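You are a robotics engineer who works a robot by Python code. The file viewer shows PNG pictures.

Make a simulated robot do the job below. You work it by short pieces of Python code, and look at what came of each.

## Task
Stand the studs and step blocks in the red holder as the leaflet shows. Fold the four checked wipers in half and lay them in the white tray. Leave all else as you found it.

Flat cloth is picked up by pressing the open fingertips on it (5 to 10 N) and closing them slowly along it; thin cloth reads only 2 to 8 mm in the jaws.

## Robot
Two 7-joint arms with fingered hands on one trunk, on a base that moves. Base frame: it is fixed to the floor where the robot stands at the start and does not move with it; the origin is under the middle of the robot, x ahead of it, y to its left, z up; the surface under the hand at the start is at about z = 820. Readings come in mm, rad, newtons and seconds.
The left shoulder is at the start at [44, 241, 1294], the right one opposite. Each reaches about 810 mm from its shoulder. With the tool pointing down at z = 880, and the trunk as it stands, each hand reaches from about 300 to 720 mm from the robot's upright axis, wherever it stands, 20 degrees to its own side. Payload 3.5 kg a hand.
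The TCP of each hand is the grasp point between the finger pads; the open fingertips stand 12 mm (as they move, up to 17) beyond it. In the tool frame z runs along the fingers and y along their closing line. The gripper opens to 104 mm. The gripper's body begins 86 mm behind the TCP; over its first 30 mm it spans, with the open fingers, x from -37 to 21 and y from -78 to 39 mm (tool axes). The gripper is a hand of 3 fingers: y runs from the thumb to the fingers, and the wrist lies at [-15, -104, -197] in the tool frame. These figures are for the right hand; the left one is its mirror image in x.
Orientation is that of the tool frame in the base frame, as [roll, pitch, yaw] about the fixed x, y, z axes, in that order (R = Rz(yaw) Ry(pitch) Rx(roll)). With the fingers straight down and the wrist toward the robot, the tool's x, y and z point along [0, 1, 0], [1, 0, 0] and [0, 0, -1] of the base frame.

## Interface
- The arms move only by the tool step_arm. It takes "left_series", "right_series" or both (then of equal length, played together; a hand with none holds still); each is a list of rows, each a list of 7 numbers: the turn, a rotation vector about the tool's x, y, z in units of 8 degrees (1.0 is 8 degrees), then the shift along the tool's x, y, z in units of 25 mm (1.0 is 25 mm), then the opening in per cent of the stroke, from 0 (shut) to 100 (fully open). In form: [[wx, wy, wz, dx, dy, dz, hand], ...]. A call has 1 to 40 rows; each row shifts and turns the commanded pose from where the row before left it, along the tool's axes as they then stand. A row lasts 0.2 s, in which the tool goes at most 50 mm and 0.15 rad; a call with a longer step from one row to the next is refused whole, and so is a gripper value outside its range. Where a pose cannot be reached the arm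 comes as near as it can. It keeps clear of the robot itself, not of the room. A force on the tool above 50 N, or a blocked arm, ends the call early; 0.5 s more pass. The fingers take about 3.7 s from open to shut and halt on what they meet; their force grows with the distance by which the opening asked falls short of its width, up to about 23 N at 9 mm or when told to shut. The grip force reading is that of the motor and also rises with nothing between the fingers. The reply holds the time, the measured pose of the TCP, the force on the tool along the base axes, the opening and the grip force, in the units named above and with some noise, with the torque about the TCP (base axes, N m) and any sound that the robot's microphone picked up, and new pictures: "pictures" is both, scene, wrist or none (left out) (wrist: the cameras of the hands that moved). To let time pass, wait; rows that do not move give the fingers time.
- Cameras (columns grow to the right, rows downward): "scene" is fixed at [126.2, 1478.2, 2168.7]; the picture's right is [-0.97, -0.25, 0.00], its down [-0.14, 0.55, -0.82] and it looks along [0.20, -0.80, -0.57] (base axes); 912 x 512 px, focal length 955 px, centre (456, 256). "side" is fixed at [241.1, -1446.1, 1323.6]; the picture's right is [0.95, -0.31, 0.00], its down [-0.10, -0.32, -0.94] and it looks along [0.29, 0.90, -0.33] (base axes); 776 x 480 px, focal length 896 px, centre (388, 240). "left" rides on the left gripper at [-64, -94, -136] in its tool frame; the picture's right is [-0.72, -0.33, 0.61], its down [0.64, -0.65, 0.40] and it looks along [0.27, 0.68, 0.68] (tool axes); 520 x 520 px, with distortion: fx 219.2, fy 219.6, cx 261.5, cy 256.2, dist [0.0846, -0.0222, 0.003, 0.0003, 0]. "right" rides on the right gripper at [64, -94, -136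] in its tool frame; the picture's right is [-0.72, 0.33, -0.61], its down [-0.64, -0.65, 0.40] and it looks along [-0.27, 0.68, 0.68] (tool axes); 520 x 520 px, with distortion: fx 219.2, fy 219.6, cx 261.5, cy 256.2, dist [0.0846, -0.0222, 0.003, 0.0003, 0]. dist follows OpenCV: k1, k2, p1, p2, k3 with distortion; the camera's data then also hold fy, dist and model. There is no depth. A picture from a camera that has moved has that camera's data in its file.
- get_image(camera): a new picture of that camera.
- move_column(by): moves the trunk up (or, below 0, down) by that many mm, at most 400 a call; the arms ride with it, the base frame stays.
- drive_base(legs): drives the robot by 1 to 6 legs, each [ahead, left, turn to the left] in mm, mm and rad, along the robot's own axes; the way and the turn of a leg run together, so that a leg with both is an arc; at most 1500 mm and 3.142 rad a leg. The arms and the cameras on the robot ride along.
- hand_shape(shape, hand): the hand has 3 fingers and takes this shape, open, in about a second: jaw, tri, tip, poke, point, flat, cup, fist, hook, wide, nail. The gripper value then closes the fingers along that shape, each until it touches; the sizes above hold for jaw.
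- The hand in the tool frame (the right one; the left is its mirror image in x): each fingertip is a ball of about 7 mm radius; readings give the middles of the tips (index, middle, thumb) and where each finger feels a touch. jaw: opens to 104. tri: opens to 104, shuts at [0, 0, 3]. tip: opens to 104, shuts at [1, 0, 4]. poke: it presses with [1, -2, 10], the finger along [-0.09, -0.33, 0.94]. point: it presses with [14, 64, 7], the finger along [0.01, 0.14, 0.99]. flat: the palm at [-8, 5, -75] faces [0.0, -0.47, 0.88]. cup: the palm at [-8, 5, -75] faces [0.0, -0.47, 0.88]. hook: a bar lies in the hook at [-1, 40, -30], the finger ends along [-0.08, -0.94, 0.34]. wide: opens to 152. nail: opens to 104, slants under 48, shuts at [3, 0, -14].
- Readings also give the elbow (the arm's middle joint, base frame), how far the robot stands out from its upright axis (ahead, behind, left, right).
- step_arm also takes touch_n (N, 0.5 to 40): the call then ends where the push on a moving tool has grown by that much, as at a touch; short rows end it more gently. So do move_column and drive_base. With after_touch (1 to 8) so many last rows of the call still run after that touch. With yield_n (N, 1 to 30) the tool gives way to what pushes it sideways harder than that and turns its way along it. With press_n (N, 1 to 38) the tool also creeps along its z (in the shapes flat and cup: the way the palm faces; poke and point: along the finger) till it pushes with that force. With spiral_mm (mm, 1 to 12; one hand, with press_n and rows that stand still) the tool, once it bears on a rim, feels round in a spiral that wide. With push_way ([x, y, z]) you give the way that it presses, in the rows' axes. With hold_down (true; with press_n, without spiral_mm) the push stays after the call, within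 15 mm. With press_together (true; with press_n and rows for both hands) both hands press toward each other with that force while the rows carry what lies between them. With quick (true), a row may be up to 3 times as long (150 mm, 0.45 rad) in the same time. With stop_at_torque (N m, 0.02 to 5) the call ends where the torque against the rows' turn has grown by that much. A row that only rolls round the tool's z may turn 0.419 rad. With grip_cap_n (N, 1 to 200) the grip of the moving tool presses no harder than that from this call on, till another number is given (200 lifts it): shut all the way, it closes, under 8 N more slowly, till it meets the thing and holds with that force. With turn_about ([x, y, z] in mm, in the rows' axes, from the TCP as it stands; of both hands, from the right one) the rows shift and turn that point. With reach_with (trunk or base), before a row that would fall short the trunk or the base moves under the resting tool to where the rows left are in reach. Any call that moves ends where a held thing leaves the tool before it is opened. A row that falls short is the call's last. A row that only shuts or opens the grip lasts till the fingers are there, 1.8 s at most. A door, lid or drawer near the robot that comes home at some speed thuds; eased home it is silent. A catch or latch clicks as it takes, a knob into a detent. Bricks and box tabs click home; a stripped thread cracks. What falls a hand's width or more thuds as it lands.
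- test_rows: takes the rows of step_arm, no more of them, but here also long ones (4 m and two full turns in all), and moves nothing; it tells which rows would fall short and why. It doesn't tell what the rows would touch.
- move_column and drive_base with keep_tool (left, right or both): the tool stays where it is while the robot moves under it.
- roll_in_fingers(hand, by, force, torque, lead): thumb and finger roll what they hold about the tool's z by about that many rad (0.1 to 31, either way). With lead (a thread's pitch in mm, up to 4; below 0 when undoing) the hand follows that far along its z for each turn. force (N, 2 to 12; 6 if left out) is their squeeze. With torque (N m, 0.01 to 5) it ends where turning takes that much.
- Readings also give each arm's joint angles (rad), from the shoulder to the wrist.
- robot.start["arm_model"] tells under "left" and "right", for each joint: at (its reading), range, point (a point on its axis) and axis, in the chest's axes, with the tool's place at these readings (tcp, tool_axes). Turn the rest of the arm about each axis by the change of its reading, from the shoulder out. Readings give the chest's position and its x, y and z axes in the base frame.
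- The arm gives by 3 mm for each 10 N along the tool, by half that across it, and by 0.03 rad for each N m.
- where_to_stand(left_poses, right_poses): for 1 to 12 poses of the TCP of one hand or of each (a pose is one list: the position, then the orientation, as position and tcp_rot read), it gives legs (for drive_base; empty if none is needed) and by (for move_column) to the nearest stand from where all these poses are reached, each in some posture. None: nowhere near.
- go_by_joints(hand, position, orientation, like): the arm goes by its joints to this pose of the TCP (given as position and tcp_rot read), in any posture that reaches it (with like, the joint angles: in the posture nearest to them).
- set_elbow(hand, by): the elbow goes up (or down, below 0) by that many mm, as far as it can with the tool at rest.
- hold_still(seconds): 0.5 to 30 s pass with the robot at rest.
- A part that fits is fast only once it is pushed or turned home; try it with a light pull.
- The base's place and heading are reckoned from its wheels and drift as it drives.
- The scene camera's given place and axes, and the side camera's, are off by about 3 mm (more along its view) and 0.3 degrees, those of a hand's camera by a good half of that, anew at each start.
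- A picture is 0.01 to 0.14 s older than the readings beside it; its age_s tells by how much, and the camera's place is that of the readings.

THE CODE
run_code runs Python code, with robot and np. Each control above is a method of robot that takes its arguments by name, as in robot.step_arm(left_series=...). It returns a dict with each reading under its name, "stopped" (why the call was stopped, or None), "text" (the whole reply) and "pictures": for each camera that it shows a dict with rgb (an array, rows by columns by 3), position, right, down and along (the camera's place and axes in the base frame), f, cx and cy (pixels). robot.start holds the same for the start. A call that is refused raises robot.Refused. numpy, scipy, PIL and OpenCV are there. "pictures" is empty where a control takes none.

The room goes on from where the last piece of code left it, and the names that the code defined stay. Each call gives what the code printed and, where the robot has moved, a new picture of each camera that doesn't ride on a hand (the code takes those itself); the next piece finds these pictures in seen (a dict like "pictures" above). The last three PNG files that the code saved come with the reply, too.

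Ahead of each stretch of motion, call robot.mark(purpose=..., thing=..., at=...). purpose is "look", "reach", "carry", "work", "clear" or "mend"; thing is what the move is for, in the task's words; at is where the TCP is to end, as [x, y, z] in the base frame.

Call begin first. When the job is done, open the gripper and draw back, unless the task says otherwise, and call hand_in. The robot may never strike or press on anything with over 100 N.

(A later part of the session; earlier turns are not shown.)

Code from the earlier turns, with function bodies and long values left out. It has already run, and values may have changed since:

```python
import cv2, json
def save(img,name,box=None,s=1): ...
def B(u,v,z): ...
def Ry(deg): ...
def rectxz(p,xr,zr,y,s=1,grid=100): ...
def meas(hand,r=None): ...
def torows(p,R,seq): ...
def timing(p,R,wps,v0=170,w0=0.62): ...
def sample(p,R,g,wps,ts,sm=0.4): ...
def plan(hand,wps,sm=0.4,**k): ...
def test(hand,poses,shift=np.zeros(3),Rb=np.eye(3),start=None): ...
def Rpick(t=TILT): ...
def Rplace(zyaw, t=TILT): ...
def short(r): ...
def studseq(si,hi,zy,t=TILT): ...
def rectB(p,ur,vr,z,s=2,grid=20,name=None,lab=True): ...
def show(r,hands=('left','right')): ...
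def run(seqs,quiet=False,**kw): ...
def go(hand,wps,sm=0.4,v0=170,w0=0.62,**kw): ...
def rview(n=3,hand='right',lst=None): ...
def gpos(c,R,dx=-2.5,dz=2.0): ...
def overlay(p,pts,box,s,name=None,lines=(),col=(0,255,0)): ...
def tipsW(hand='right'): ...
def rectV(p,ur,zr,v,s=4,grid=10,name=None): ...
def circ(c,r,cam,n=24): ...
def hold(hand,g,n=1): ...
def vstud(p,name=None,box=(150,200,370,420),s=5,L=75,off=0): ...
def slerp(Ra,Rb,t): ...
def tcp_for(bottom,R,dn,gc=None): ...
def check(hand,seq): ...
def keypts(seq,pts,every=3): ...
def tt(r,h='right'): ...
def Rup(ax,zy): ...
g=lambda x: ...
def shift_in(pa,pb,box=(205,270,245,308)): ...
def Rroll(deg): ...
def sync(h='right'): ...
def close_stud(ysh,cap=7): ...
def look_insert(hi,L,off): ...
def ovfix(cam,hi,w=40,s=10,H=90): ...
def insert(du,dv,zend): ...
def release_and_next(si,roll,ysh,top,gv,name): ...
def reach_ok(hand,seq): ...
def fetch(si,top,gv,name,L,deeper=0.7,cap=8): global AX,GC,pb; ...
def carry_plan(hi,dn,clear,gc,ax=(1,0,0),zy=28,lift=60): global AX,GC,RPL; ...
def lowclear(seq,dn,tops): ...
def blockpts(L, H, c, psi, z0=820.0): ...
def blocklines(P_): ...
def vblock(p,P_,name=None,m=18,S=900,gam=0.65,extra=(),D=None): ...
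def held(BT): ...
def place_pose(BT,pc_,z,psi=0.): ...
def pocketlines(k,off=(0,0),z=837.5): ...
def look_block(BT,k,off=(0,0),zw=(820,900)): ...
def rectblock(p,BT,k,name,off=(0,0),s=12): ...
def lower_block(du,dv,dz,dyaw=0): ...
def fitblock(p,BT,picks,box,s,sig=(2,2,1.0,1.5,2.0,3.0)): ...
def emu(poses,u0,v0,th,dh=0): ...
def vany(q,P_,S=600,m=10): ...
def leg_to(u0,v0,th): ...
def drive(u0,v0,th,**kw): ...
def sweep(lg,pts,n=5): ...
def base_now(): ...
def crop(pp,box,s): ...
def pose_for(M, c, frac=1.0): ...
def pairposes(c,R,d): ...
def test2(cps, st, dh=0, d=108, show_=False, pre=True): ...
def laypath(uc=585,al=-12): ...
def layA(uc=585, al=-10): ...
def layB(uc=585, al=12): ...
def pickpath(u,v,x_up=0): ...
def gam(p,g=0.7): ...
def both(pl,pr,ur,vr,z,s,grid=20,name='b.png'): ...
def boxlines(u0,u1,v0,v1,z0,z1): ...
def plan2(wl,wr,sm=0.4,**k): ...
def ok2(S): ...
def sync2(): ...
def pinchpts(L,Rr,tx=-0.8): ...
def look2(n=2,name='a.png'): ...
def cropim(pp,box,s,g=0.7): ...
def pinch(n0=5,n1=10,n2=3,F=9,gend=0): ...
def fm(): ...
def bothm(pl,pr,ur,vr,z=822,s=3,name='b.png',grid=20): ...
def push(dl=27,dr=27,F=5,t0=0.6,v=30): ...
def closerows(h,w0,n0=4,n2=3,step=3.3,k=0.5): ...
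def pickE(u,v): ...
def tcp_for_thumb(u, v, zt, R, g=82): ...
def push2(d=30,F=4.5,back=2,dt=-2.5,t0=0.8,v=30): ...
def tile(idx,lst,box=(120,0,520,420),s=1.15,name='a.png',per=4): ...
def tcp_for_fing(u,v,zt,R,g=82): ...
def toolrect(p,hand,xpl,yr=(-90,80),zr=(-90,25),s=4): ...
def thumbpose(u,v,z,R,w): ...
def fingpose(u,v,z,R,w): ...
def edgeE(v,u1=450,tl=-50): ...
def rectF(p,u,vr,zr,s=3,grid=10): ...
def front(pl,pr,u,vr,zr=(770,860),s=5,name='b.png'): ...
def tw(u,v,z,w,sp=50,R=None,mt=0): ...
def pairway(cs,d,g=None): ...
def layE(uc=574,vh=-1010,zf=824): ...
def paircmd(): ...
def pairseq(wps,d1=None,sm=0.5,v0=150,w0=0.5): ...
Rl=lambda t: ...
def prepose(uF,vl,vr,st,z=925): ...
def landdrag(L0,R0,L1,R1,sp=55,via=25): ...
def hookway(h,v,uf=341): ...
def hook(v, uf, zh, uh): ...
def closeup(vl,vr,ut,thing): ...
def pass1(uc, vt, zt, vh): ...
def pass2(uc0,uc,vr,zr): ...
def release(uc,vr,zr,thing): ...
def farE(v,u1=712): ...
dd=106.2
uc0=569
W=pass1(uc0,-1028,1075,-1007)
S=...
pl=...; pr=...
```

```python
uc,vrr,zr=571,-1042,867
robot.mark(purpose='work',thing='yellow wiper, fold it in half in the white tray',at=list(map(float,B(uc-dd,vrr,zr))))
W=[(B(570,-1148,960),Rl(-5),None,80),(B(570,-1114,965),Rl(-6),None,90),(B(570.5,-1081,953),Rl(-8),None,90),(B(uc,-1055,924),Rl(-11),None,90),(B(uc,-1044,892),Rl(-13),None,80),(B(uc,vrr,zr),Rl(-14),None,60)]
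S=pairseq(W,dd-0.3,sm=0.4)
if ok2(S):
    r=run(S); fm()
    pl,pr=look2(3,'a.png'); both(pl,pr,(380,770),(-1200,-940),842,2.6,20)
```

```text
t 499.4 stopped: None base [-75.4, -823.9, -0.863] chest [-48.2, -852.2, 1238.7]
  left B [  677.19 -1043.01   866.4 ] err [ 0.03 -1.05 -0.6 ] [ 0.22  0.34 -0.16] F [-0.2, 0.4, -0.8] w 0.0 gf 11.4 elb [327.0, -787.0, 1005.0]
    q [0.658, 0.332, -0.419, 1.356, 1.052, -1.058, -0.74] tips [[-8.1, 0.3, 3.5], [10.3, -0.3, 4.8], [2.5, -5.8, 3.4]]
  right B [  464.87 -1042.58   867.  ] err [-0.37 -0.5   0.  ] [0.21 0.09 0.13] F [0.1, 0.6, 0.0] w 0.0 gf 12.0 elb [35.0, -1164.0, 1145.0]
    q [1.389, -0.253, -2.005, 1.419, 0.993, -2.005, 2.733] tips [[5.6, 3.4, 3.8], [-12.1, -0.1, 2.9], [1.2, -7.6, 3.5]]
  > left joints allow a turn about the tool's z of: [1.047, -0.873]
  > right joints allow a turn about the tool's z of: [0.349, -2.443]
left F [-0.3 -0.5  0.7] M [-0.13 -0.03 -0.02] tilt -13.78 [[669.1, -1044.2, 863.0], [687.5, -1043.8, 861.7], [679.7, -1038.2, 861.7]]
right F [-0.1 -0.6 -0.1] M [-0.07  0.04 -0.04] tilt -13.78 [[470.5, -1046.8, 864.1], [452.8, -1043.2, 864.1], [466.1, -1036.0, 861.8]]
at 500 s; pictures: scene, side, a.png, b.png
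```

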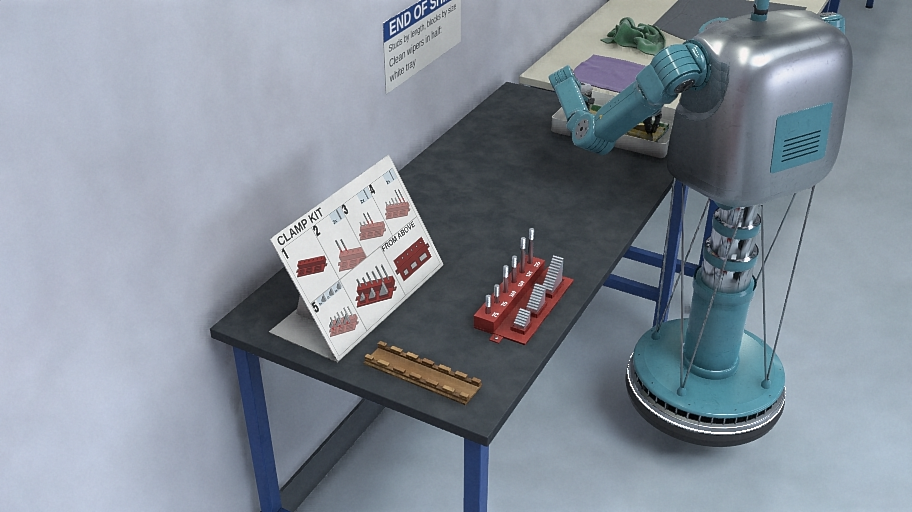

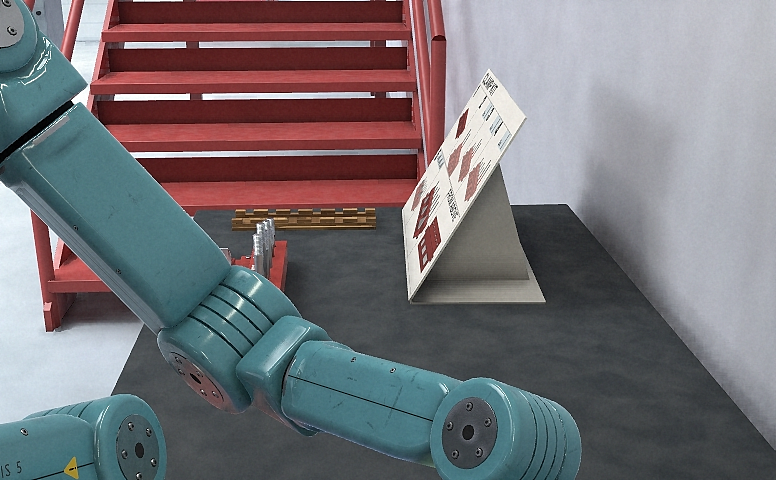

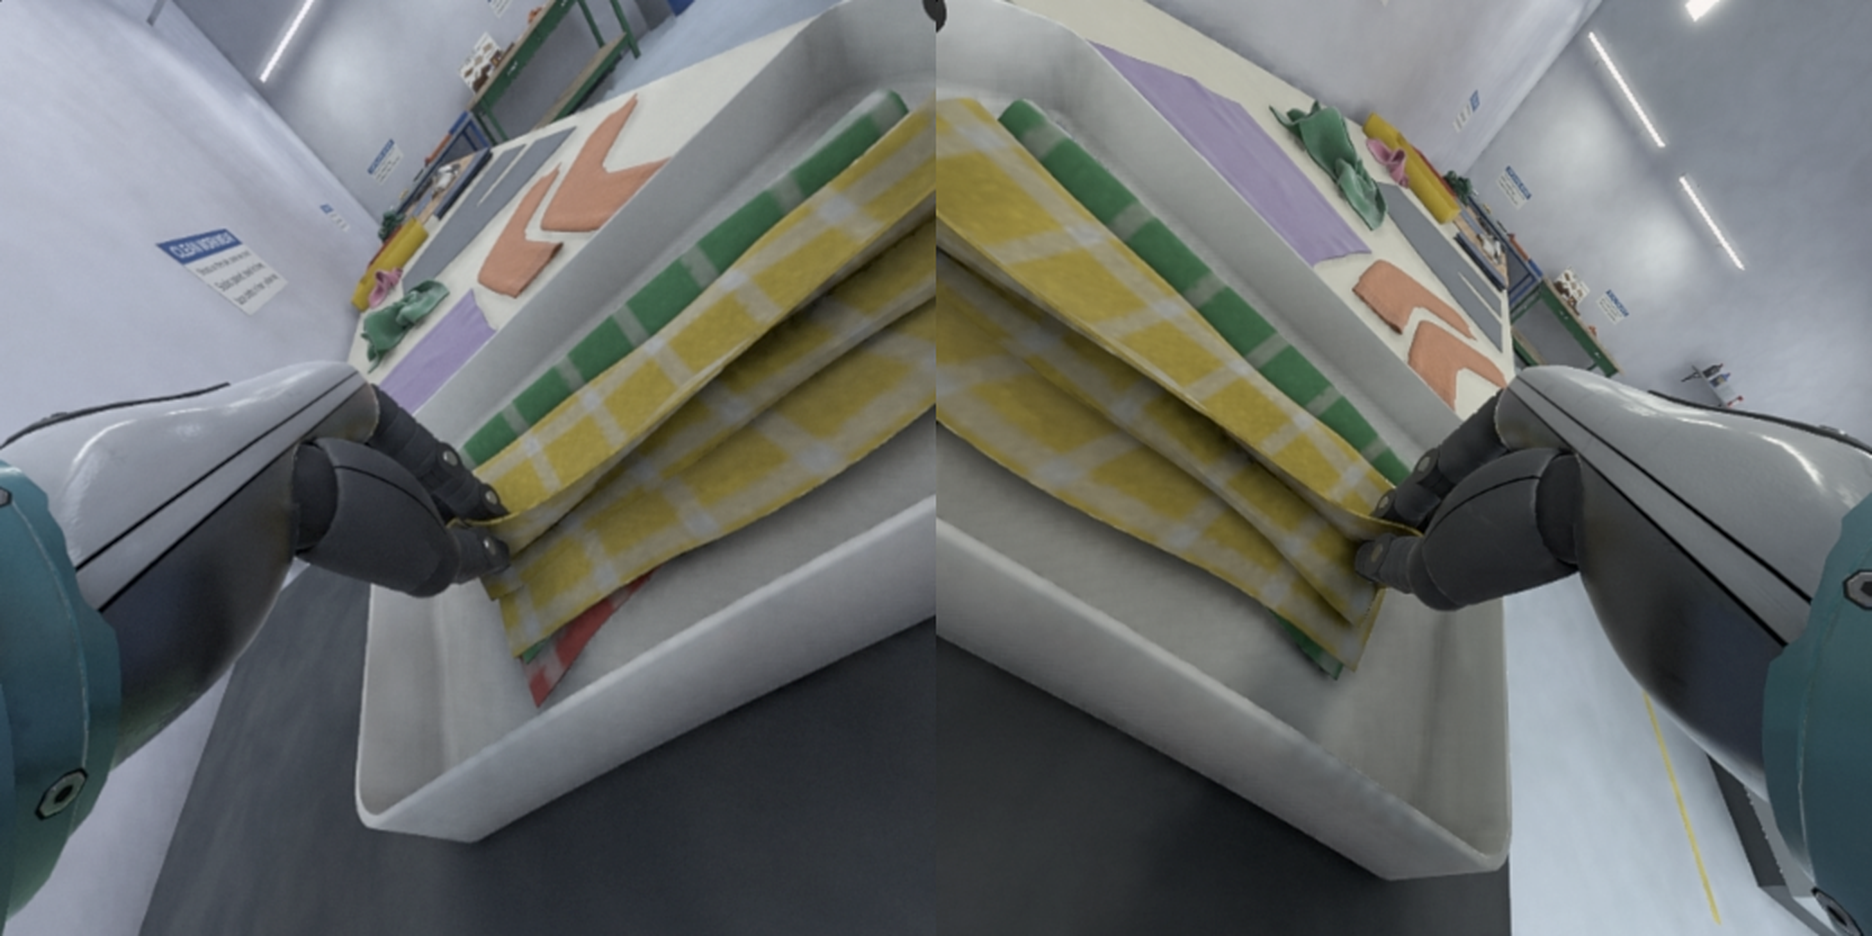

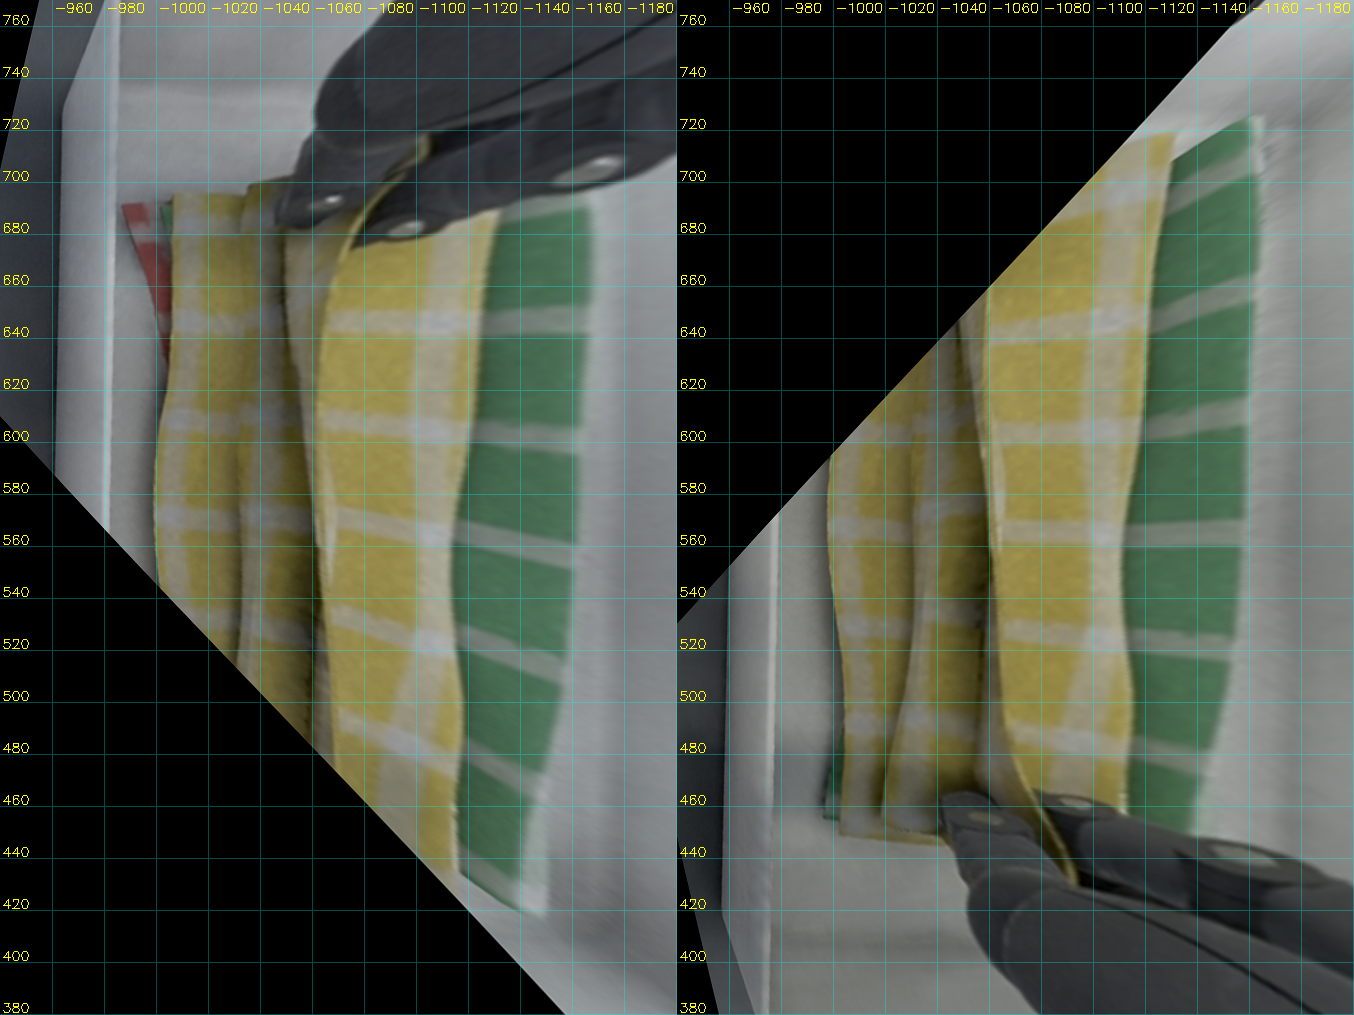

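```python
import time
prof_v=np.array([-1300,-1203,-1200,-1190,-1152,-1150,-1146,-1139,-1137,-1134,-1128,-1122,-1112,-1100,-1080,-1050,-1022,-1012,-1008,-985,-975,-970,-900.])
prof_z=np.array([868,868,860,824,824,840,848,851,856,860,862,861,854,847,843,841,838,830,824,824,860,868,868.])
def sim2d(way,c=13.0,mu=0.5,mus=0.5,L=255,Lg=238,N=45,x0=None,snaps=(),settle=0.6,release_=False,th=2.5):
    # way: list of (v,z,tilt_deg,duration)
    ds=L/(N-1); g=9810; Bm=g*c**3; EA=4e8; dt=1.5e-4; m=ds
    ig=int(round(Lg/ds))
    if x0 is None:
        v0,z0=way[0][:2]; s=np.arange(N)*ds; x=np.stack([v0+10*(1-s/Lg).clip(0),z0-(ig*ds-s)],1)
    else: x=x0.copy()
    vel=np.zeros_like(x); T=np.cumsum([w[3] for w in way]); T-=T[0]
    P=np.array([w[:3] for w in way],float)
    A=np.stack([prof_v[:-1],prof_z[:-1]],1); Dg=np.stack([np.diff(prof_v),np.diff(prof_z)],1); Lg2=(Dg**2).sum(1)
    ii,jj=np.meshgrid(np.arange(N),np.arange(N-1),indexing='ij'); far=(np.abs(ii-jj-0.5)>2)
    out=[]; kc=m*(0.5/dt)**2*0.3; tot=T[-1]+settle+(0.8 if release_ else 0); n=int(tot/dt); sn=list(snaps); pairs=None
    ar=np.arange(N)
    for k in range(n):
        t=k*dt
        F=np.zeros_like(x); F[:,1]-=m*g
        e=x[1:]-x[:-1]; l=np.hypot(e[:,0],e[:,1]); tt_=e/l[:,None]
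        dl=((vel[1:]-vel[:-1])*tt_).sum(1)
        f=(EA*(l-ds)/ds+dl*m*600)[:,None]*tt_; F[:-1]+=f; F[1:]-=f
        a=np.arctan2(tt_[:-1,0]*tt_[1:,1]-tt_[:-1,1]*tt_[1:,0],(tt_[:-1]*tt_[1:]).sum(1)); M=Bm*a/ds
        nn=np.stack([-tt_[:,1],tt_[:,0]],1)/l[:,None]
        f2=-M[:,None]*nn[1:]; f0=-M[:,None]*nn[:-1]; F[2:]+=f2; F[:-2]+=f0; F[1:-1]-=f0+f2
        F-=vel*m*8
        if k%20==0:
            r=x[:,None,:]-A[None]; s_=((r*Dg).sum(2)/Lg2).clip(0,1); d=r-s_[...,None]*Dg; gi=(d**2).sum(2).argmin(1)
            r=x[:,None,:]-x[None,:-1]; s_=((r*e).sum(2)/l**2).clip(0,1); d=r-s_[...,None]*e; d2=(d**2).sum(2); d2[~far]=1e9
            sj=d2.argmin(1); si=np.where(d2[ar,sj]<(th+3)**2)[0]; sj=sj[si]
        r=x-A[gi]; s_=((r*Dg[gi]).sum(1)/Lg2[gi]).clip(0,1); d=r-s_[:,None]*Dg[gi]; dn=np.hypot(d[:,0],d[:,1])+1e-9
        sg=np.sign(Dg[gi,0]*d[:,1]-Dg[gi,1]*d[:,0]); nrm=d/dn[:,None]*sg[:,None]; pen=th/2-dn*sg
        Nn=np.where(pen>0,np.maximum(0,kc*pen-(vel*nrm).sum(1)*m*800),0); tg=np.stack([nrm[:,1],-nrm[:,0]],1); vt=(vel*tg).sum(1)
        F+=Nn[:,None]*nrm-np.clip(vt*m*0.4/dt,-mu*Nn,mu*Nn)[:,None]*tg
        if len(si):
            r=x[si]-x[sj]; s_=((r*e[sj]).sum(1)/l[sj]**2).clip(0,1); d=r-s_[:,None]*e[sj]; dn=np.hypot(d[:,0],d[:,1])+1e-9; nrm=d/dn[:,None]
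            vr_=vel[si]-(vel[sj]*(1-s_)[:,None]+vel[sj+1]*s_[:,None]); pen=th-dn
            Nn=np.where(pen>0,np.maximum(0,kc*0.4*pen-(vr_*nrm).sum(1)*m*300),0); tg=np.stack([nrm[:,1],-nrm[:,0]],1); vt=(vr_*tg).sum(1)
            f=Nn[:,None]*nrm-np.clip(vt*m*0.1/dt,-mus*Nn,mus*Nn)[:,None]*tg
            F[si]+=f; np.add.at(F,sj,-f*(1-s_)[:,None]); np.add.at(F,sj+1,-f*s_[:,None])
        vel+=F/m*dt; xn=x+vel*dt
        if t<=T[-1]+settle:
            p=[np.interp(t,T,P[:,i]) for i in range(3)]; a_=np.radians(p[2]); up=np.array([-np.sin(a_),np.cos(a_)])
            xn[ig]=p[:2]; xn[ig+1]=np.array(p[:2])+up*ds; vel[ig:ig+2]=(xn[ig:ig+2]-x[ig:ig+2])/dt*(k>0)
        x=xn
        if sn and t>=sn[0]: out.append(x.copy()); sn.pop(0)
    out.append(x.copy()); return out
def draw2d(sets,name='b.png',s=3):
    ims=[]
    for xs in sets:
        im=np.full((int(200*s),int(260*s),3),255,np.uint8); f=lambda p:np.stack([(-955-p[:,0])*s,(1010-p[:,1])*s],1).astype(np.int32)
        cv2.polylines(im,[f(np.stack([prof_v,prof_z],1))],False,(0,130,0),2)
        for v in range(-1200,-955,20): cv2.putText(im,str(-v),(int((-955-v)*s)-14,im.shape[0]-5),0,0.4,(0,0,0),1)
        for i,x in enumerate(xs):
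            col=(220,0,0) if i==len(xs)-1 else (100,100,255-20*i)
            cv2.polylines(im,[f(x)],False,col,2 if i==len(xs)-1 else 1,cv2.LINE_AA); cv2.circle(im,tuple(map(int,f(x[len(x)//2][None])[0])),4,col,-1)
        ims.append(im)
    save(np.hstack(ims),name)
def mkway(pts,sp=90):
    w=[(*pts[0],0)]
    for a,b in zip(pts[:-1],pts[1:]): w.append((*b,max(0.15,np.hypot(b[0]-a[0],b[1]-a[1])/sp)))
    return w
t0=time.time()
old=[(-1016,1092,-10),(-1030,1072,-8),(-1058,1056,-6),(-1087,1010,-5),(-1129,958,-5),(-1158,972,-5),(-1170,966,-5),(-1172,951,-5),(-1148,960,-5),(-1114,965,-6),(-1081,953,-8),(-1055,924,-11),(-1044,892,-13),(-1042,867,-14)]
w=mkway(old,110); T=np.cumsum([x[3] for x in w]); print(T)
o=sim2d(w,snaps=T[[4,7,8,9,10,11]],settle=0.3)
print(time.time()-t0); draw2d([o])
```

```text
[0.   0.22 0.52 1.01 1.62 1.91 2.06 2.21 2.44 2.76 3.07 3.43 3.74 3.96]
5.41274881362915
at 500 s; pictures: b.png
```

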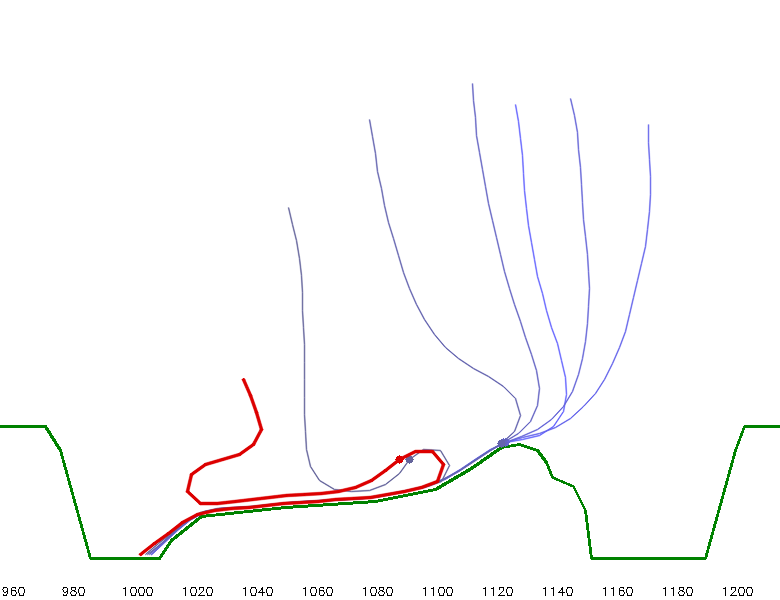

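```python
def newway(vh,vend,zend=872,far=(-1178,955)):
    vt=vh-16
    return [(vt+12,1095,-10),(vt-2,1076,-8),(vt-30,1060,-6),(vh-80,1015,-5),(far[0]+18,far[1]+17,-5),(far[0],far[1],-5),(-1150,954,-5),(-1118,950,-7),(-1092,932,-10),(vend-8,902,-12),(vend,zend,-14)]
from multiprocessing import cpu_count
print(cpu_count())
sets=[]
for vh,vend,c,mu in ((-1040,-1068,13,0.5),(-1048,-1074,13,0.5),(-1040,-1068,11,0.3)):
    w=mkway(newway(vh,vend),100); T=np.cumsum([x[3] for x in w])
    o=sim2d(w,c=c,mu=mu,mus=mu,snaps=list(T[[5,6,7,8,9]])+[T[-1]+0.25],settle=0.3,release_=True); sets.append(o)
    print(vh,vend,c,mu,'hems',o[-1][0].round(),o[-1][-1].round(),'top',o[-1][:,1].max().round())
draw2d(sets,s=2.4)
```

```text
2
-1040 -1068 13 0.5 hems [-1037.   841.] [-1042.   844.] top 865.0
-1048 -1074 13 0.5 hems [-1044.   842.] [-1051.   845.] top 866.0
-1040 -1068 11 0.3 hems [-1034.   841.] [-1039.   844.] top 866.0
at 500 s; pictures: b.png
```

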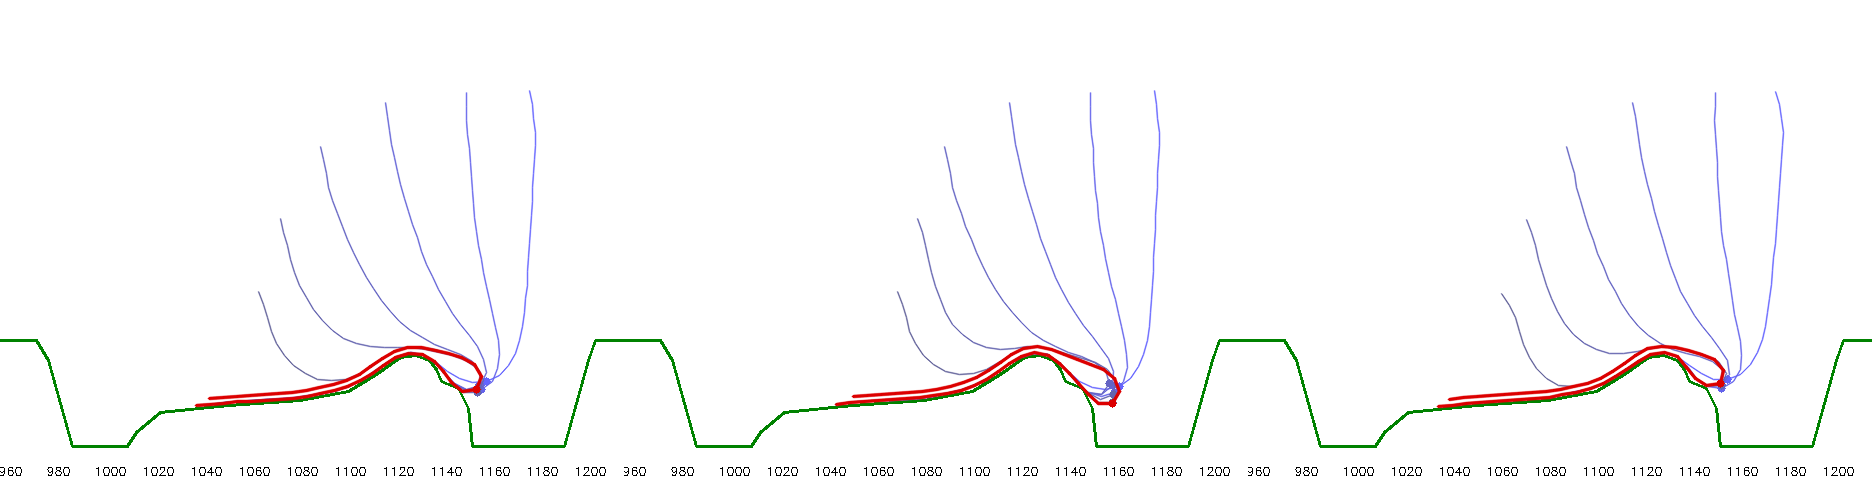

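```python
robot.mark(purpose='mend',thing='yellow wiper, lift it to shake out the pleat',at=list(map(float,B(569-dd,-1044,1096))))
W=[(B(571,-1052,930),Rl(-12),None,100),(B(570,-1054,1010),Rl(-10),None,120),(B(569,-1046,1070),Rl(-10),None,80),(B(569,-1044,1097),Rl(-10),None,60)]
S=pairseq(W,dd-0.3,sm=0.4)
if ok2(S):
    r=run(S); fm()
    pl,pr=look2(3,'a.png'); pl,pr=look2(3,'a.png'); both(pl,pr,(400,750),(-1120,-940),858,3,20)
```

```text
t 503.6 stopped: None base [-75.4, -823.9, -0.863] chest [-48.2, -852.0, 1239.0]
  left B [  674.68 -1044.9   1097.1 ] err [-0.44 -0.81  0.1 ] [-0.29 -0.11 -0.03] F [0.3, -0.2, -1.8] w 0.0 gf 12.2 elb [383.0, -840.0, 1097.0]
    q [1.073, 0.354, -0.4, 1.573, 1.075, -1.55, -0.311] tips [[-7.4, -0.1, 4.6], [10.3, -0.3, 4.8], [2.5, -5.8, 3.4]]
  right B [  462.33 -1044.37  1097.2 ] err [-0.84 -0.17  0.2 ] [-0.12 -0.28 -0.06] F [0.0, 0.7, -1.0] w 0.0 gf 12.4 elb [17.0, -1182.0, 1345.0]
    q [2.07, -0.157, -1.778, 1.689, 1.6, -2.025, 2.679] tips [[5.6, 3.4, 3.8], [-12.1, -0.1, 2.9], [1.2, -7.6, 3.5]]
  > left joints allow a turn about the tool's z of: [1.396, -1.222]
  > right joints allow a turn about the tool's z of: [0.698, -5.236]
left F [ 0.3 -0.2  1.8] M [-0.16 -0.09  0.02] tilt -10.29 [[667.3, -1045.6, 1092.6], [685.0, -1045.5, 1092.3], [677.2, -1039.8, 1092.7]]
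right F [-0.2 -0.8  0.9] M [-0.16  0.05 -0.02] tilt -10.12 [[467.9, -1048.4, 1094.0], [450.2, -1044.8, 1094.4], [463.5, -1037.5, 1092.4]]
at 506 s; pictures: scene, side, a.png, b.png
```

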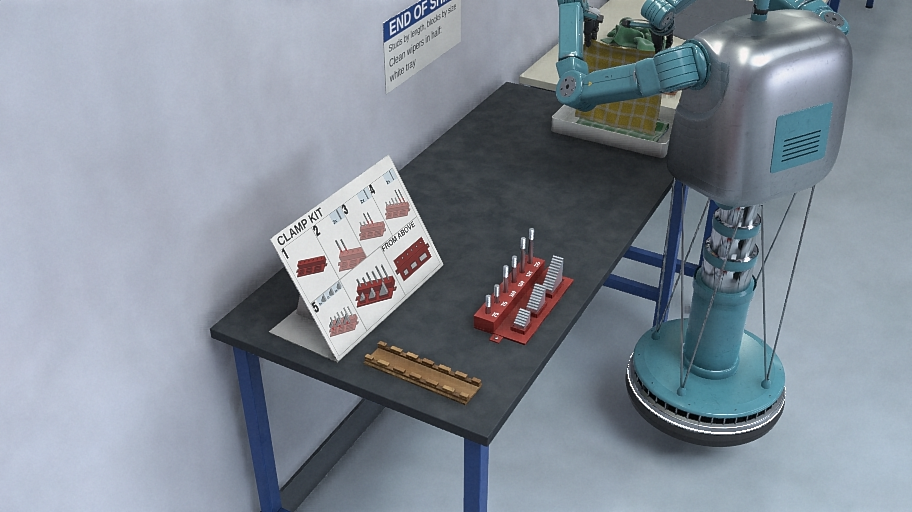

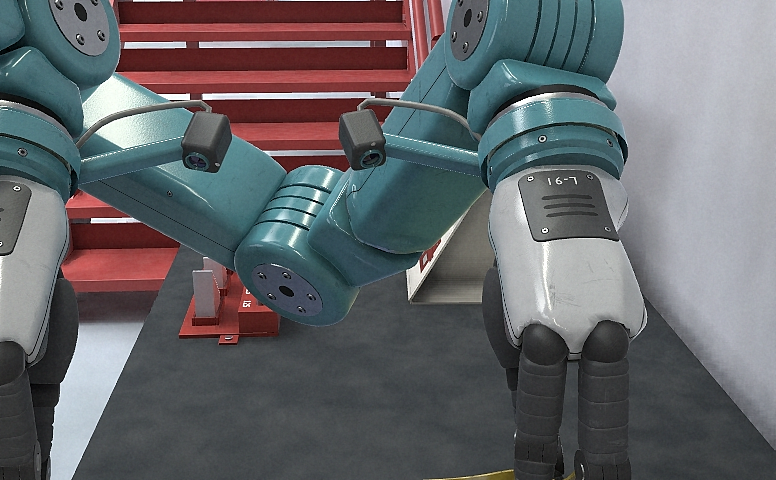

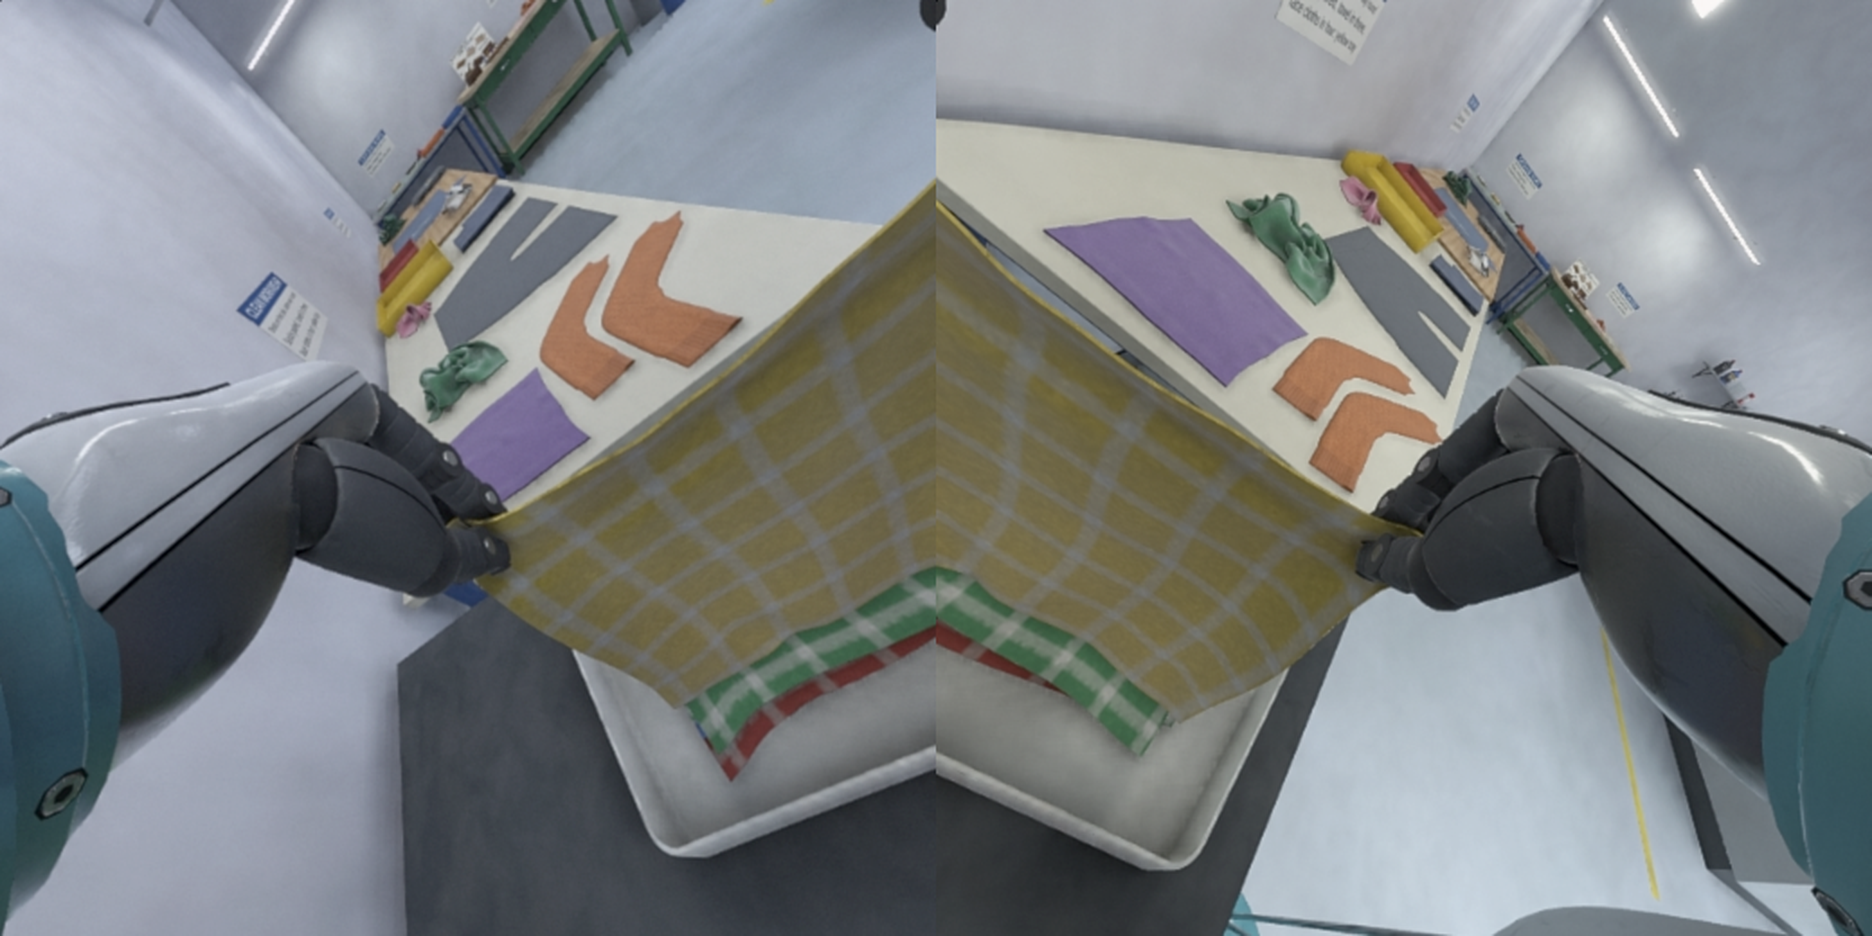

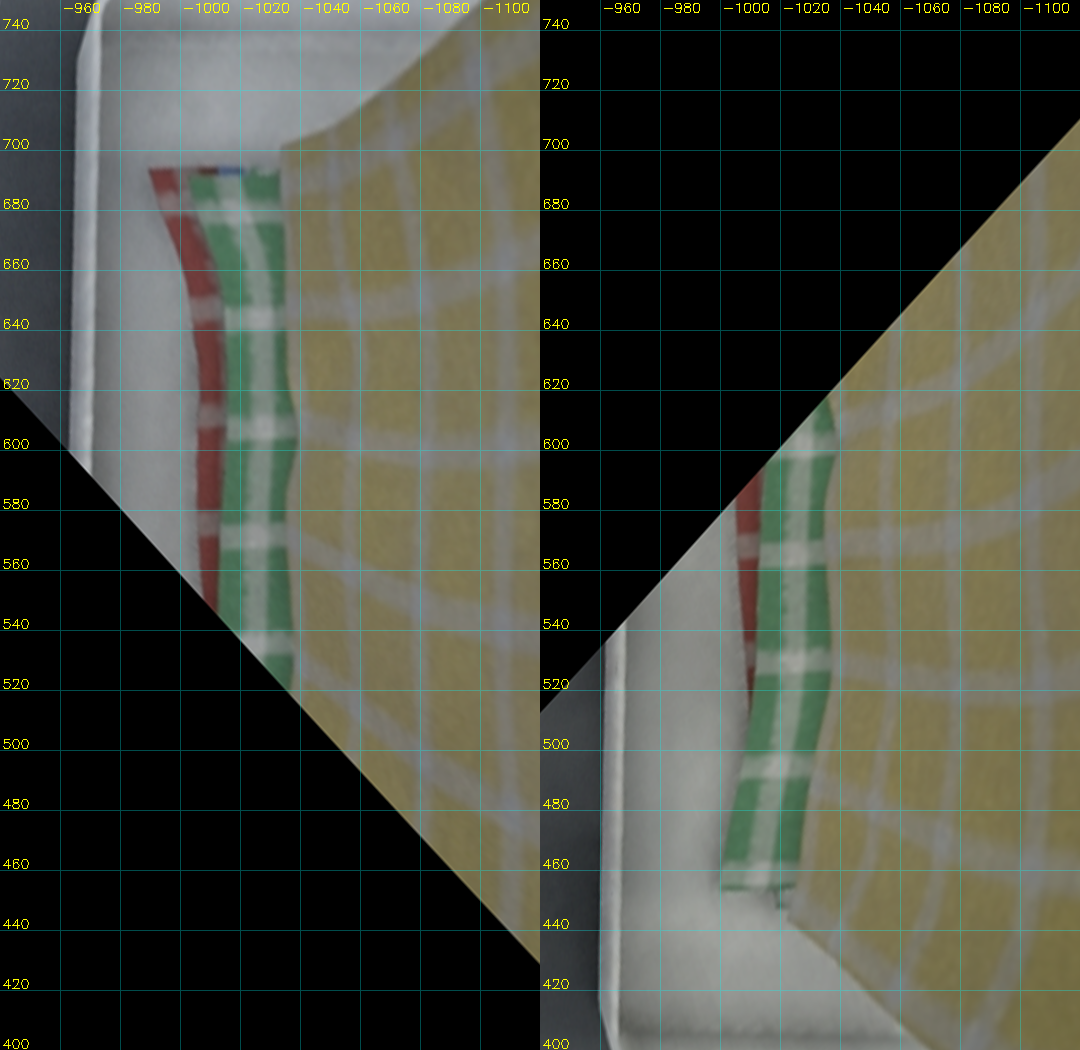

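```python
robot.mark(purpose='work',thing='yellow wiper, lay its lower half in the white tray',at=list(map(float,B(569-dd,-1177,955))))
W=[(B(569,-1047,1087),Rl(-10),None,60),(B(569,-1058,1075),Rl(-8),None,70),(B(569,-1086,1059),Rl(-6),None,80),(B(569,-1122,1016),Rl(-5),None,100),(B(569,-1162,974),Rl(-5),None,100),(B(569,-1177,955),Rl(-5),None,70)]
S=pairseq(W,dd-0.3,sm=0.4)
if ok2(S):
    r=run(S); fm()
    pl,pr=look2(3,'a.png'); both(pl,pr,(380,770),(-1240,-980),845,2.6,20)
```

```text
t 508.8 stopped: None base [-75.4, -823.8, -0.863] chest [-48.2, -852.2, 1238.6]
  left B [  675.25 -1177.35   955.1 ] err [ 0.25 -0.42  0.1 ] [-0.08  0.22  0.07] F [0.4, -0.2, -0.4] w 0.0 gf 11.7 elb [314.0, -931.0, 1112.0]
    q [1.171, -0.005, -0.59, 0.81, 0.901, -1.136, -0.583] tips [[-8.4, 0.9, 4.4], [10.3, -0.3, 4.8], [2.5, -5.8, 3.4]]
  right B [  462.35 -1177.48   955.1 ] err [-0.85 -0.27  0.1 ] [ 0.21 -0.1  -0.14] F [0.5, 0.2, -0.6] w 0.0 gf 12.0 elb [-44.0, -1271.0, 1262.0]
    q [1.801, 0.182, -2.028, 1.763, 1.204, -1.731, 2.562] tips [[5.6, 3.4, 3.8], [-12.1, -0.1, 2.9], [1.2, -7.6, 3.5]]
  > left joints allow a turn about the tool's z of: [0.175, -1.047]
  > right joints allow a turn about the tool's z of: [0.698, -1.92]
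left F [0.4 0.1 0.4] M [-0.02 -0.09  0.02] tilt -5.08 [[666.9, -1178.6, 950.8], [685.6, -1177.5, 950.3], [677.8, -1171.9, 951.2]]
right F [ 0.4 -0.4  0.6] M [-0.08 -0.03 -0.  ] tilt -4.79 [[467.9, -1181.2, 951.6], [450.2, -1177.6, 952.2], [463.5, -1170.2, 951.0]]
at 509 s; pictures: scene, side, a.png, b.png
```

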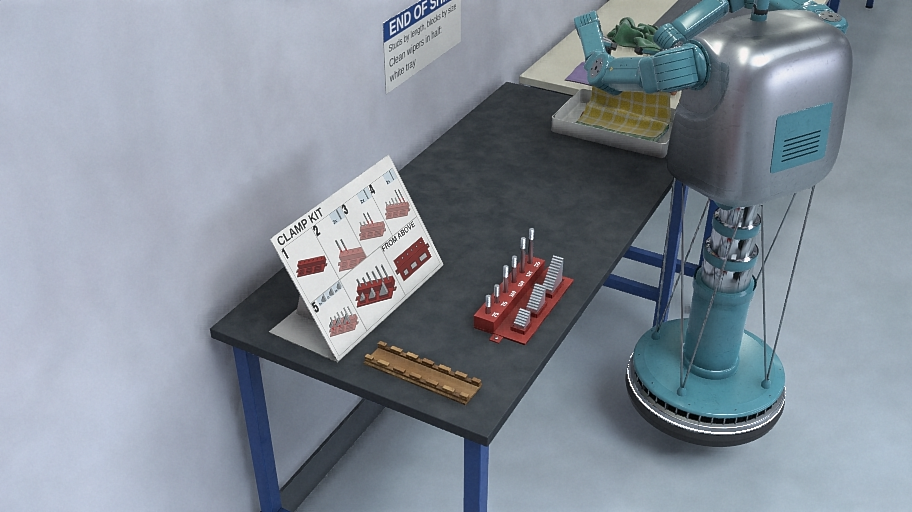

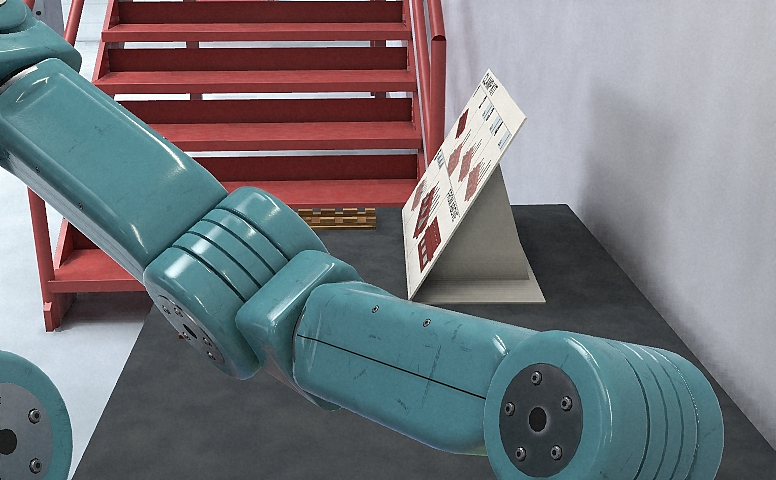

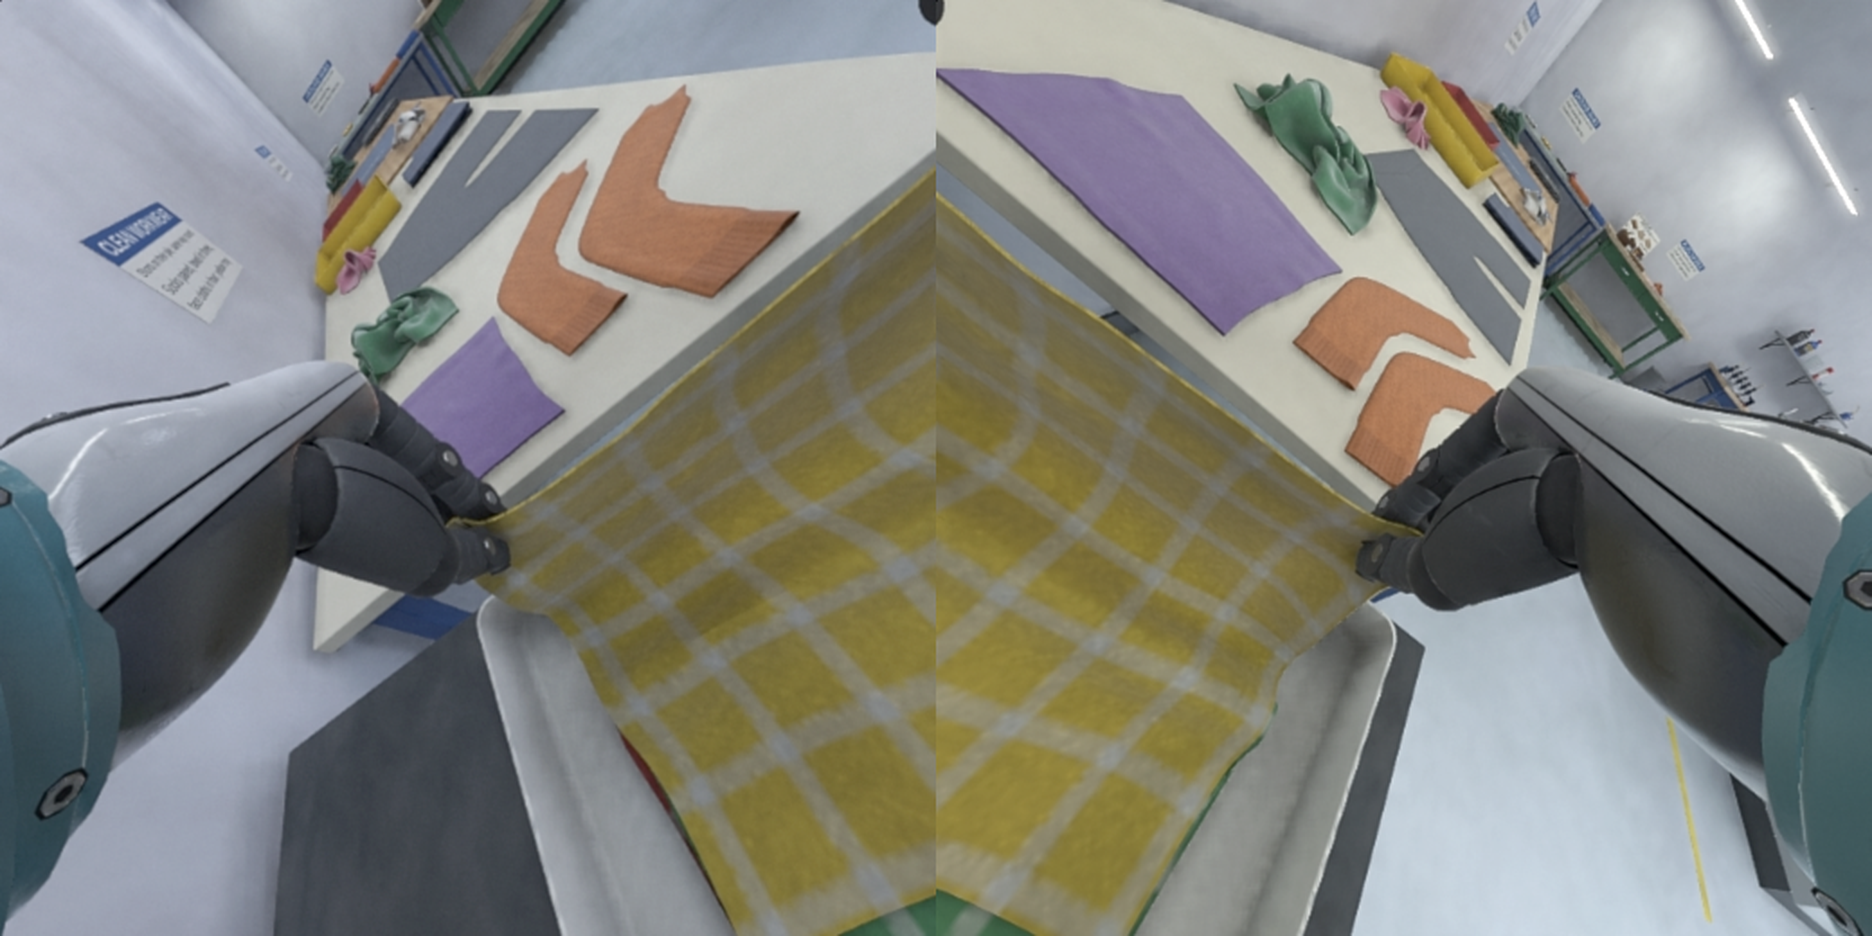

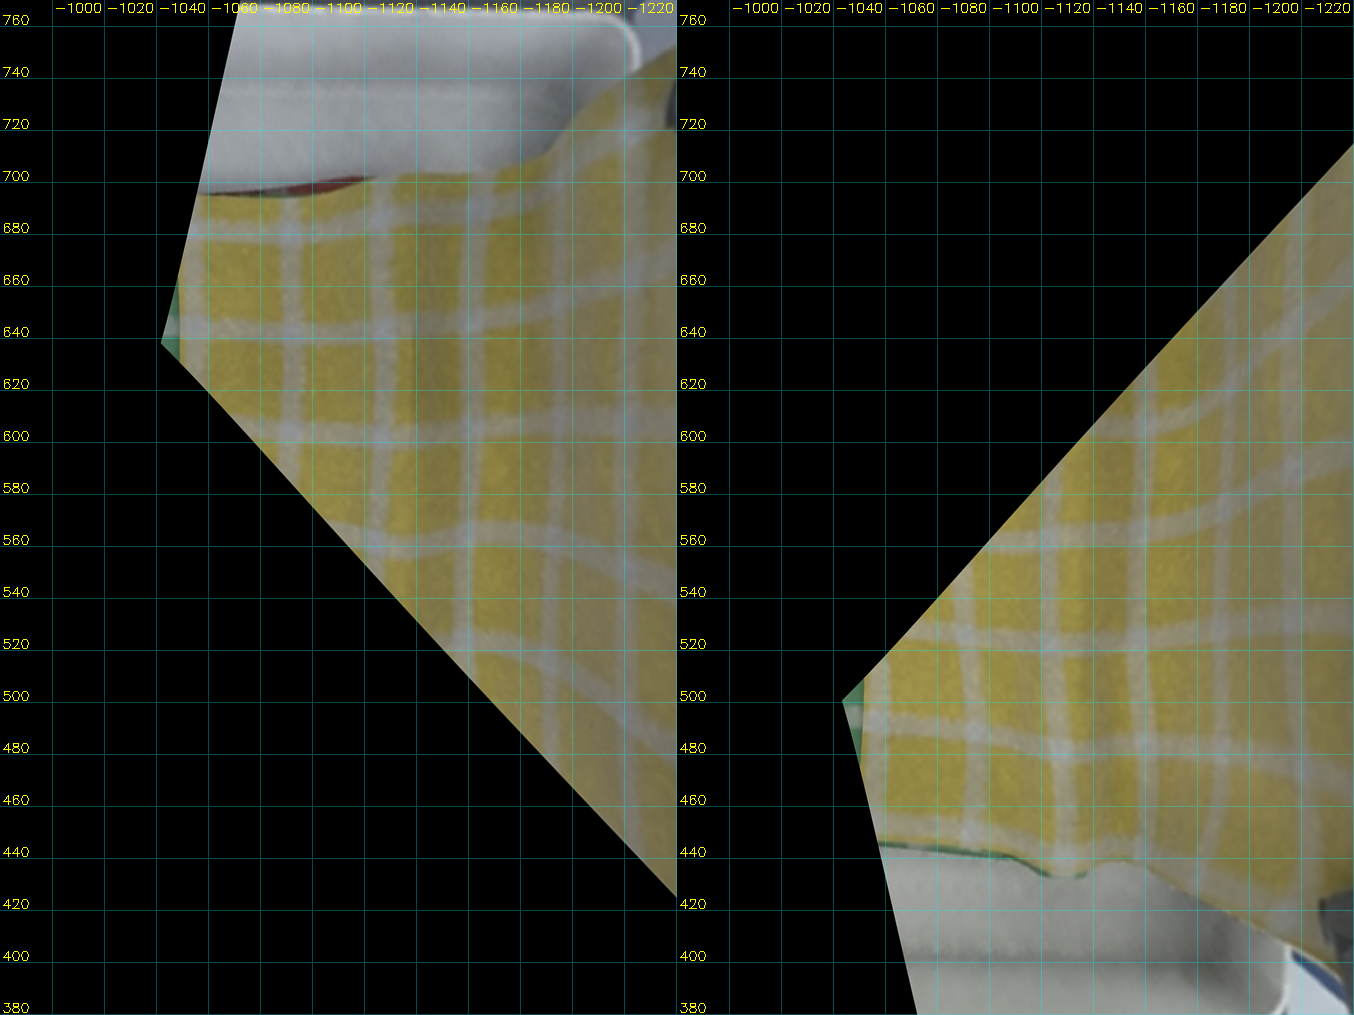

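```python
def way2(vend,zend,dz=0):
    return [(-1058,1095,-10),(-1072,1076,-8),(-1100,1060,-6),(-1132,1015,-5),(-1165,974,-5),(-1177,955,-5),(-1154,954+dz,-5),(-1124,951+dz,-7),(-1098,934+dz,-10),(vend-7,905+dz/2,-12),(vend,zend,-14)]
sets=[]
for vend,zend,dz,c,mu in ((-1074,872,0,13,0.5),(-1072,872,3,12,0.3),(-1072,872,3,14,0.8)):
    w=mkway(way2(vend,zend,dz),100); T=np.cumsum([x[3] for x in w])
    o=sim2d(w,c=c,mu=mu,mus=mu,snaps=list(T[[5,6,7,8,9]])+[T[-1]+0.25],settle=0.3,release_=True); sets.append(o)
    print(vend,zend,dz,c,mu,'hem0',o[0][0].round(),'hems',o[-1][0].round(),o[-1][-1].round(),'top',o[-1][:,1].max().round())
draw2d(sets,s=2.4)
```

```text
-1074 872 0 13 0.5 hem0 [-1052.   842.] hems [-1056.   843.] [-1063.   846.] top 866.0
-1072 872 3 12 0.3 hem0 [-1044.   842.] hems [-1044.   842.] [-1050.   845.] top 866.0
-1072 872 3 14 0.8 hem0 [-1052.   842.] hems [-1055.   843.] [-1060.   845.] top 865.0
at 509 s; pictures: b.png
```

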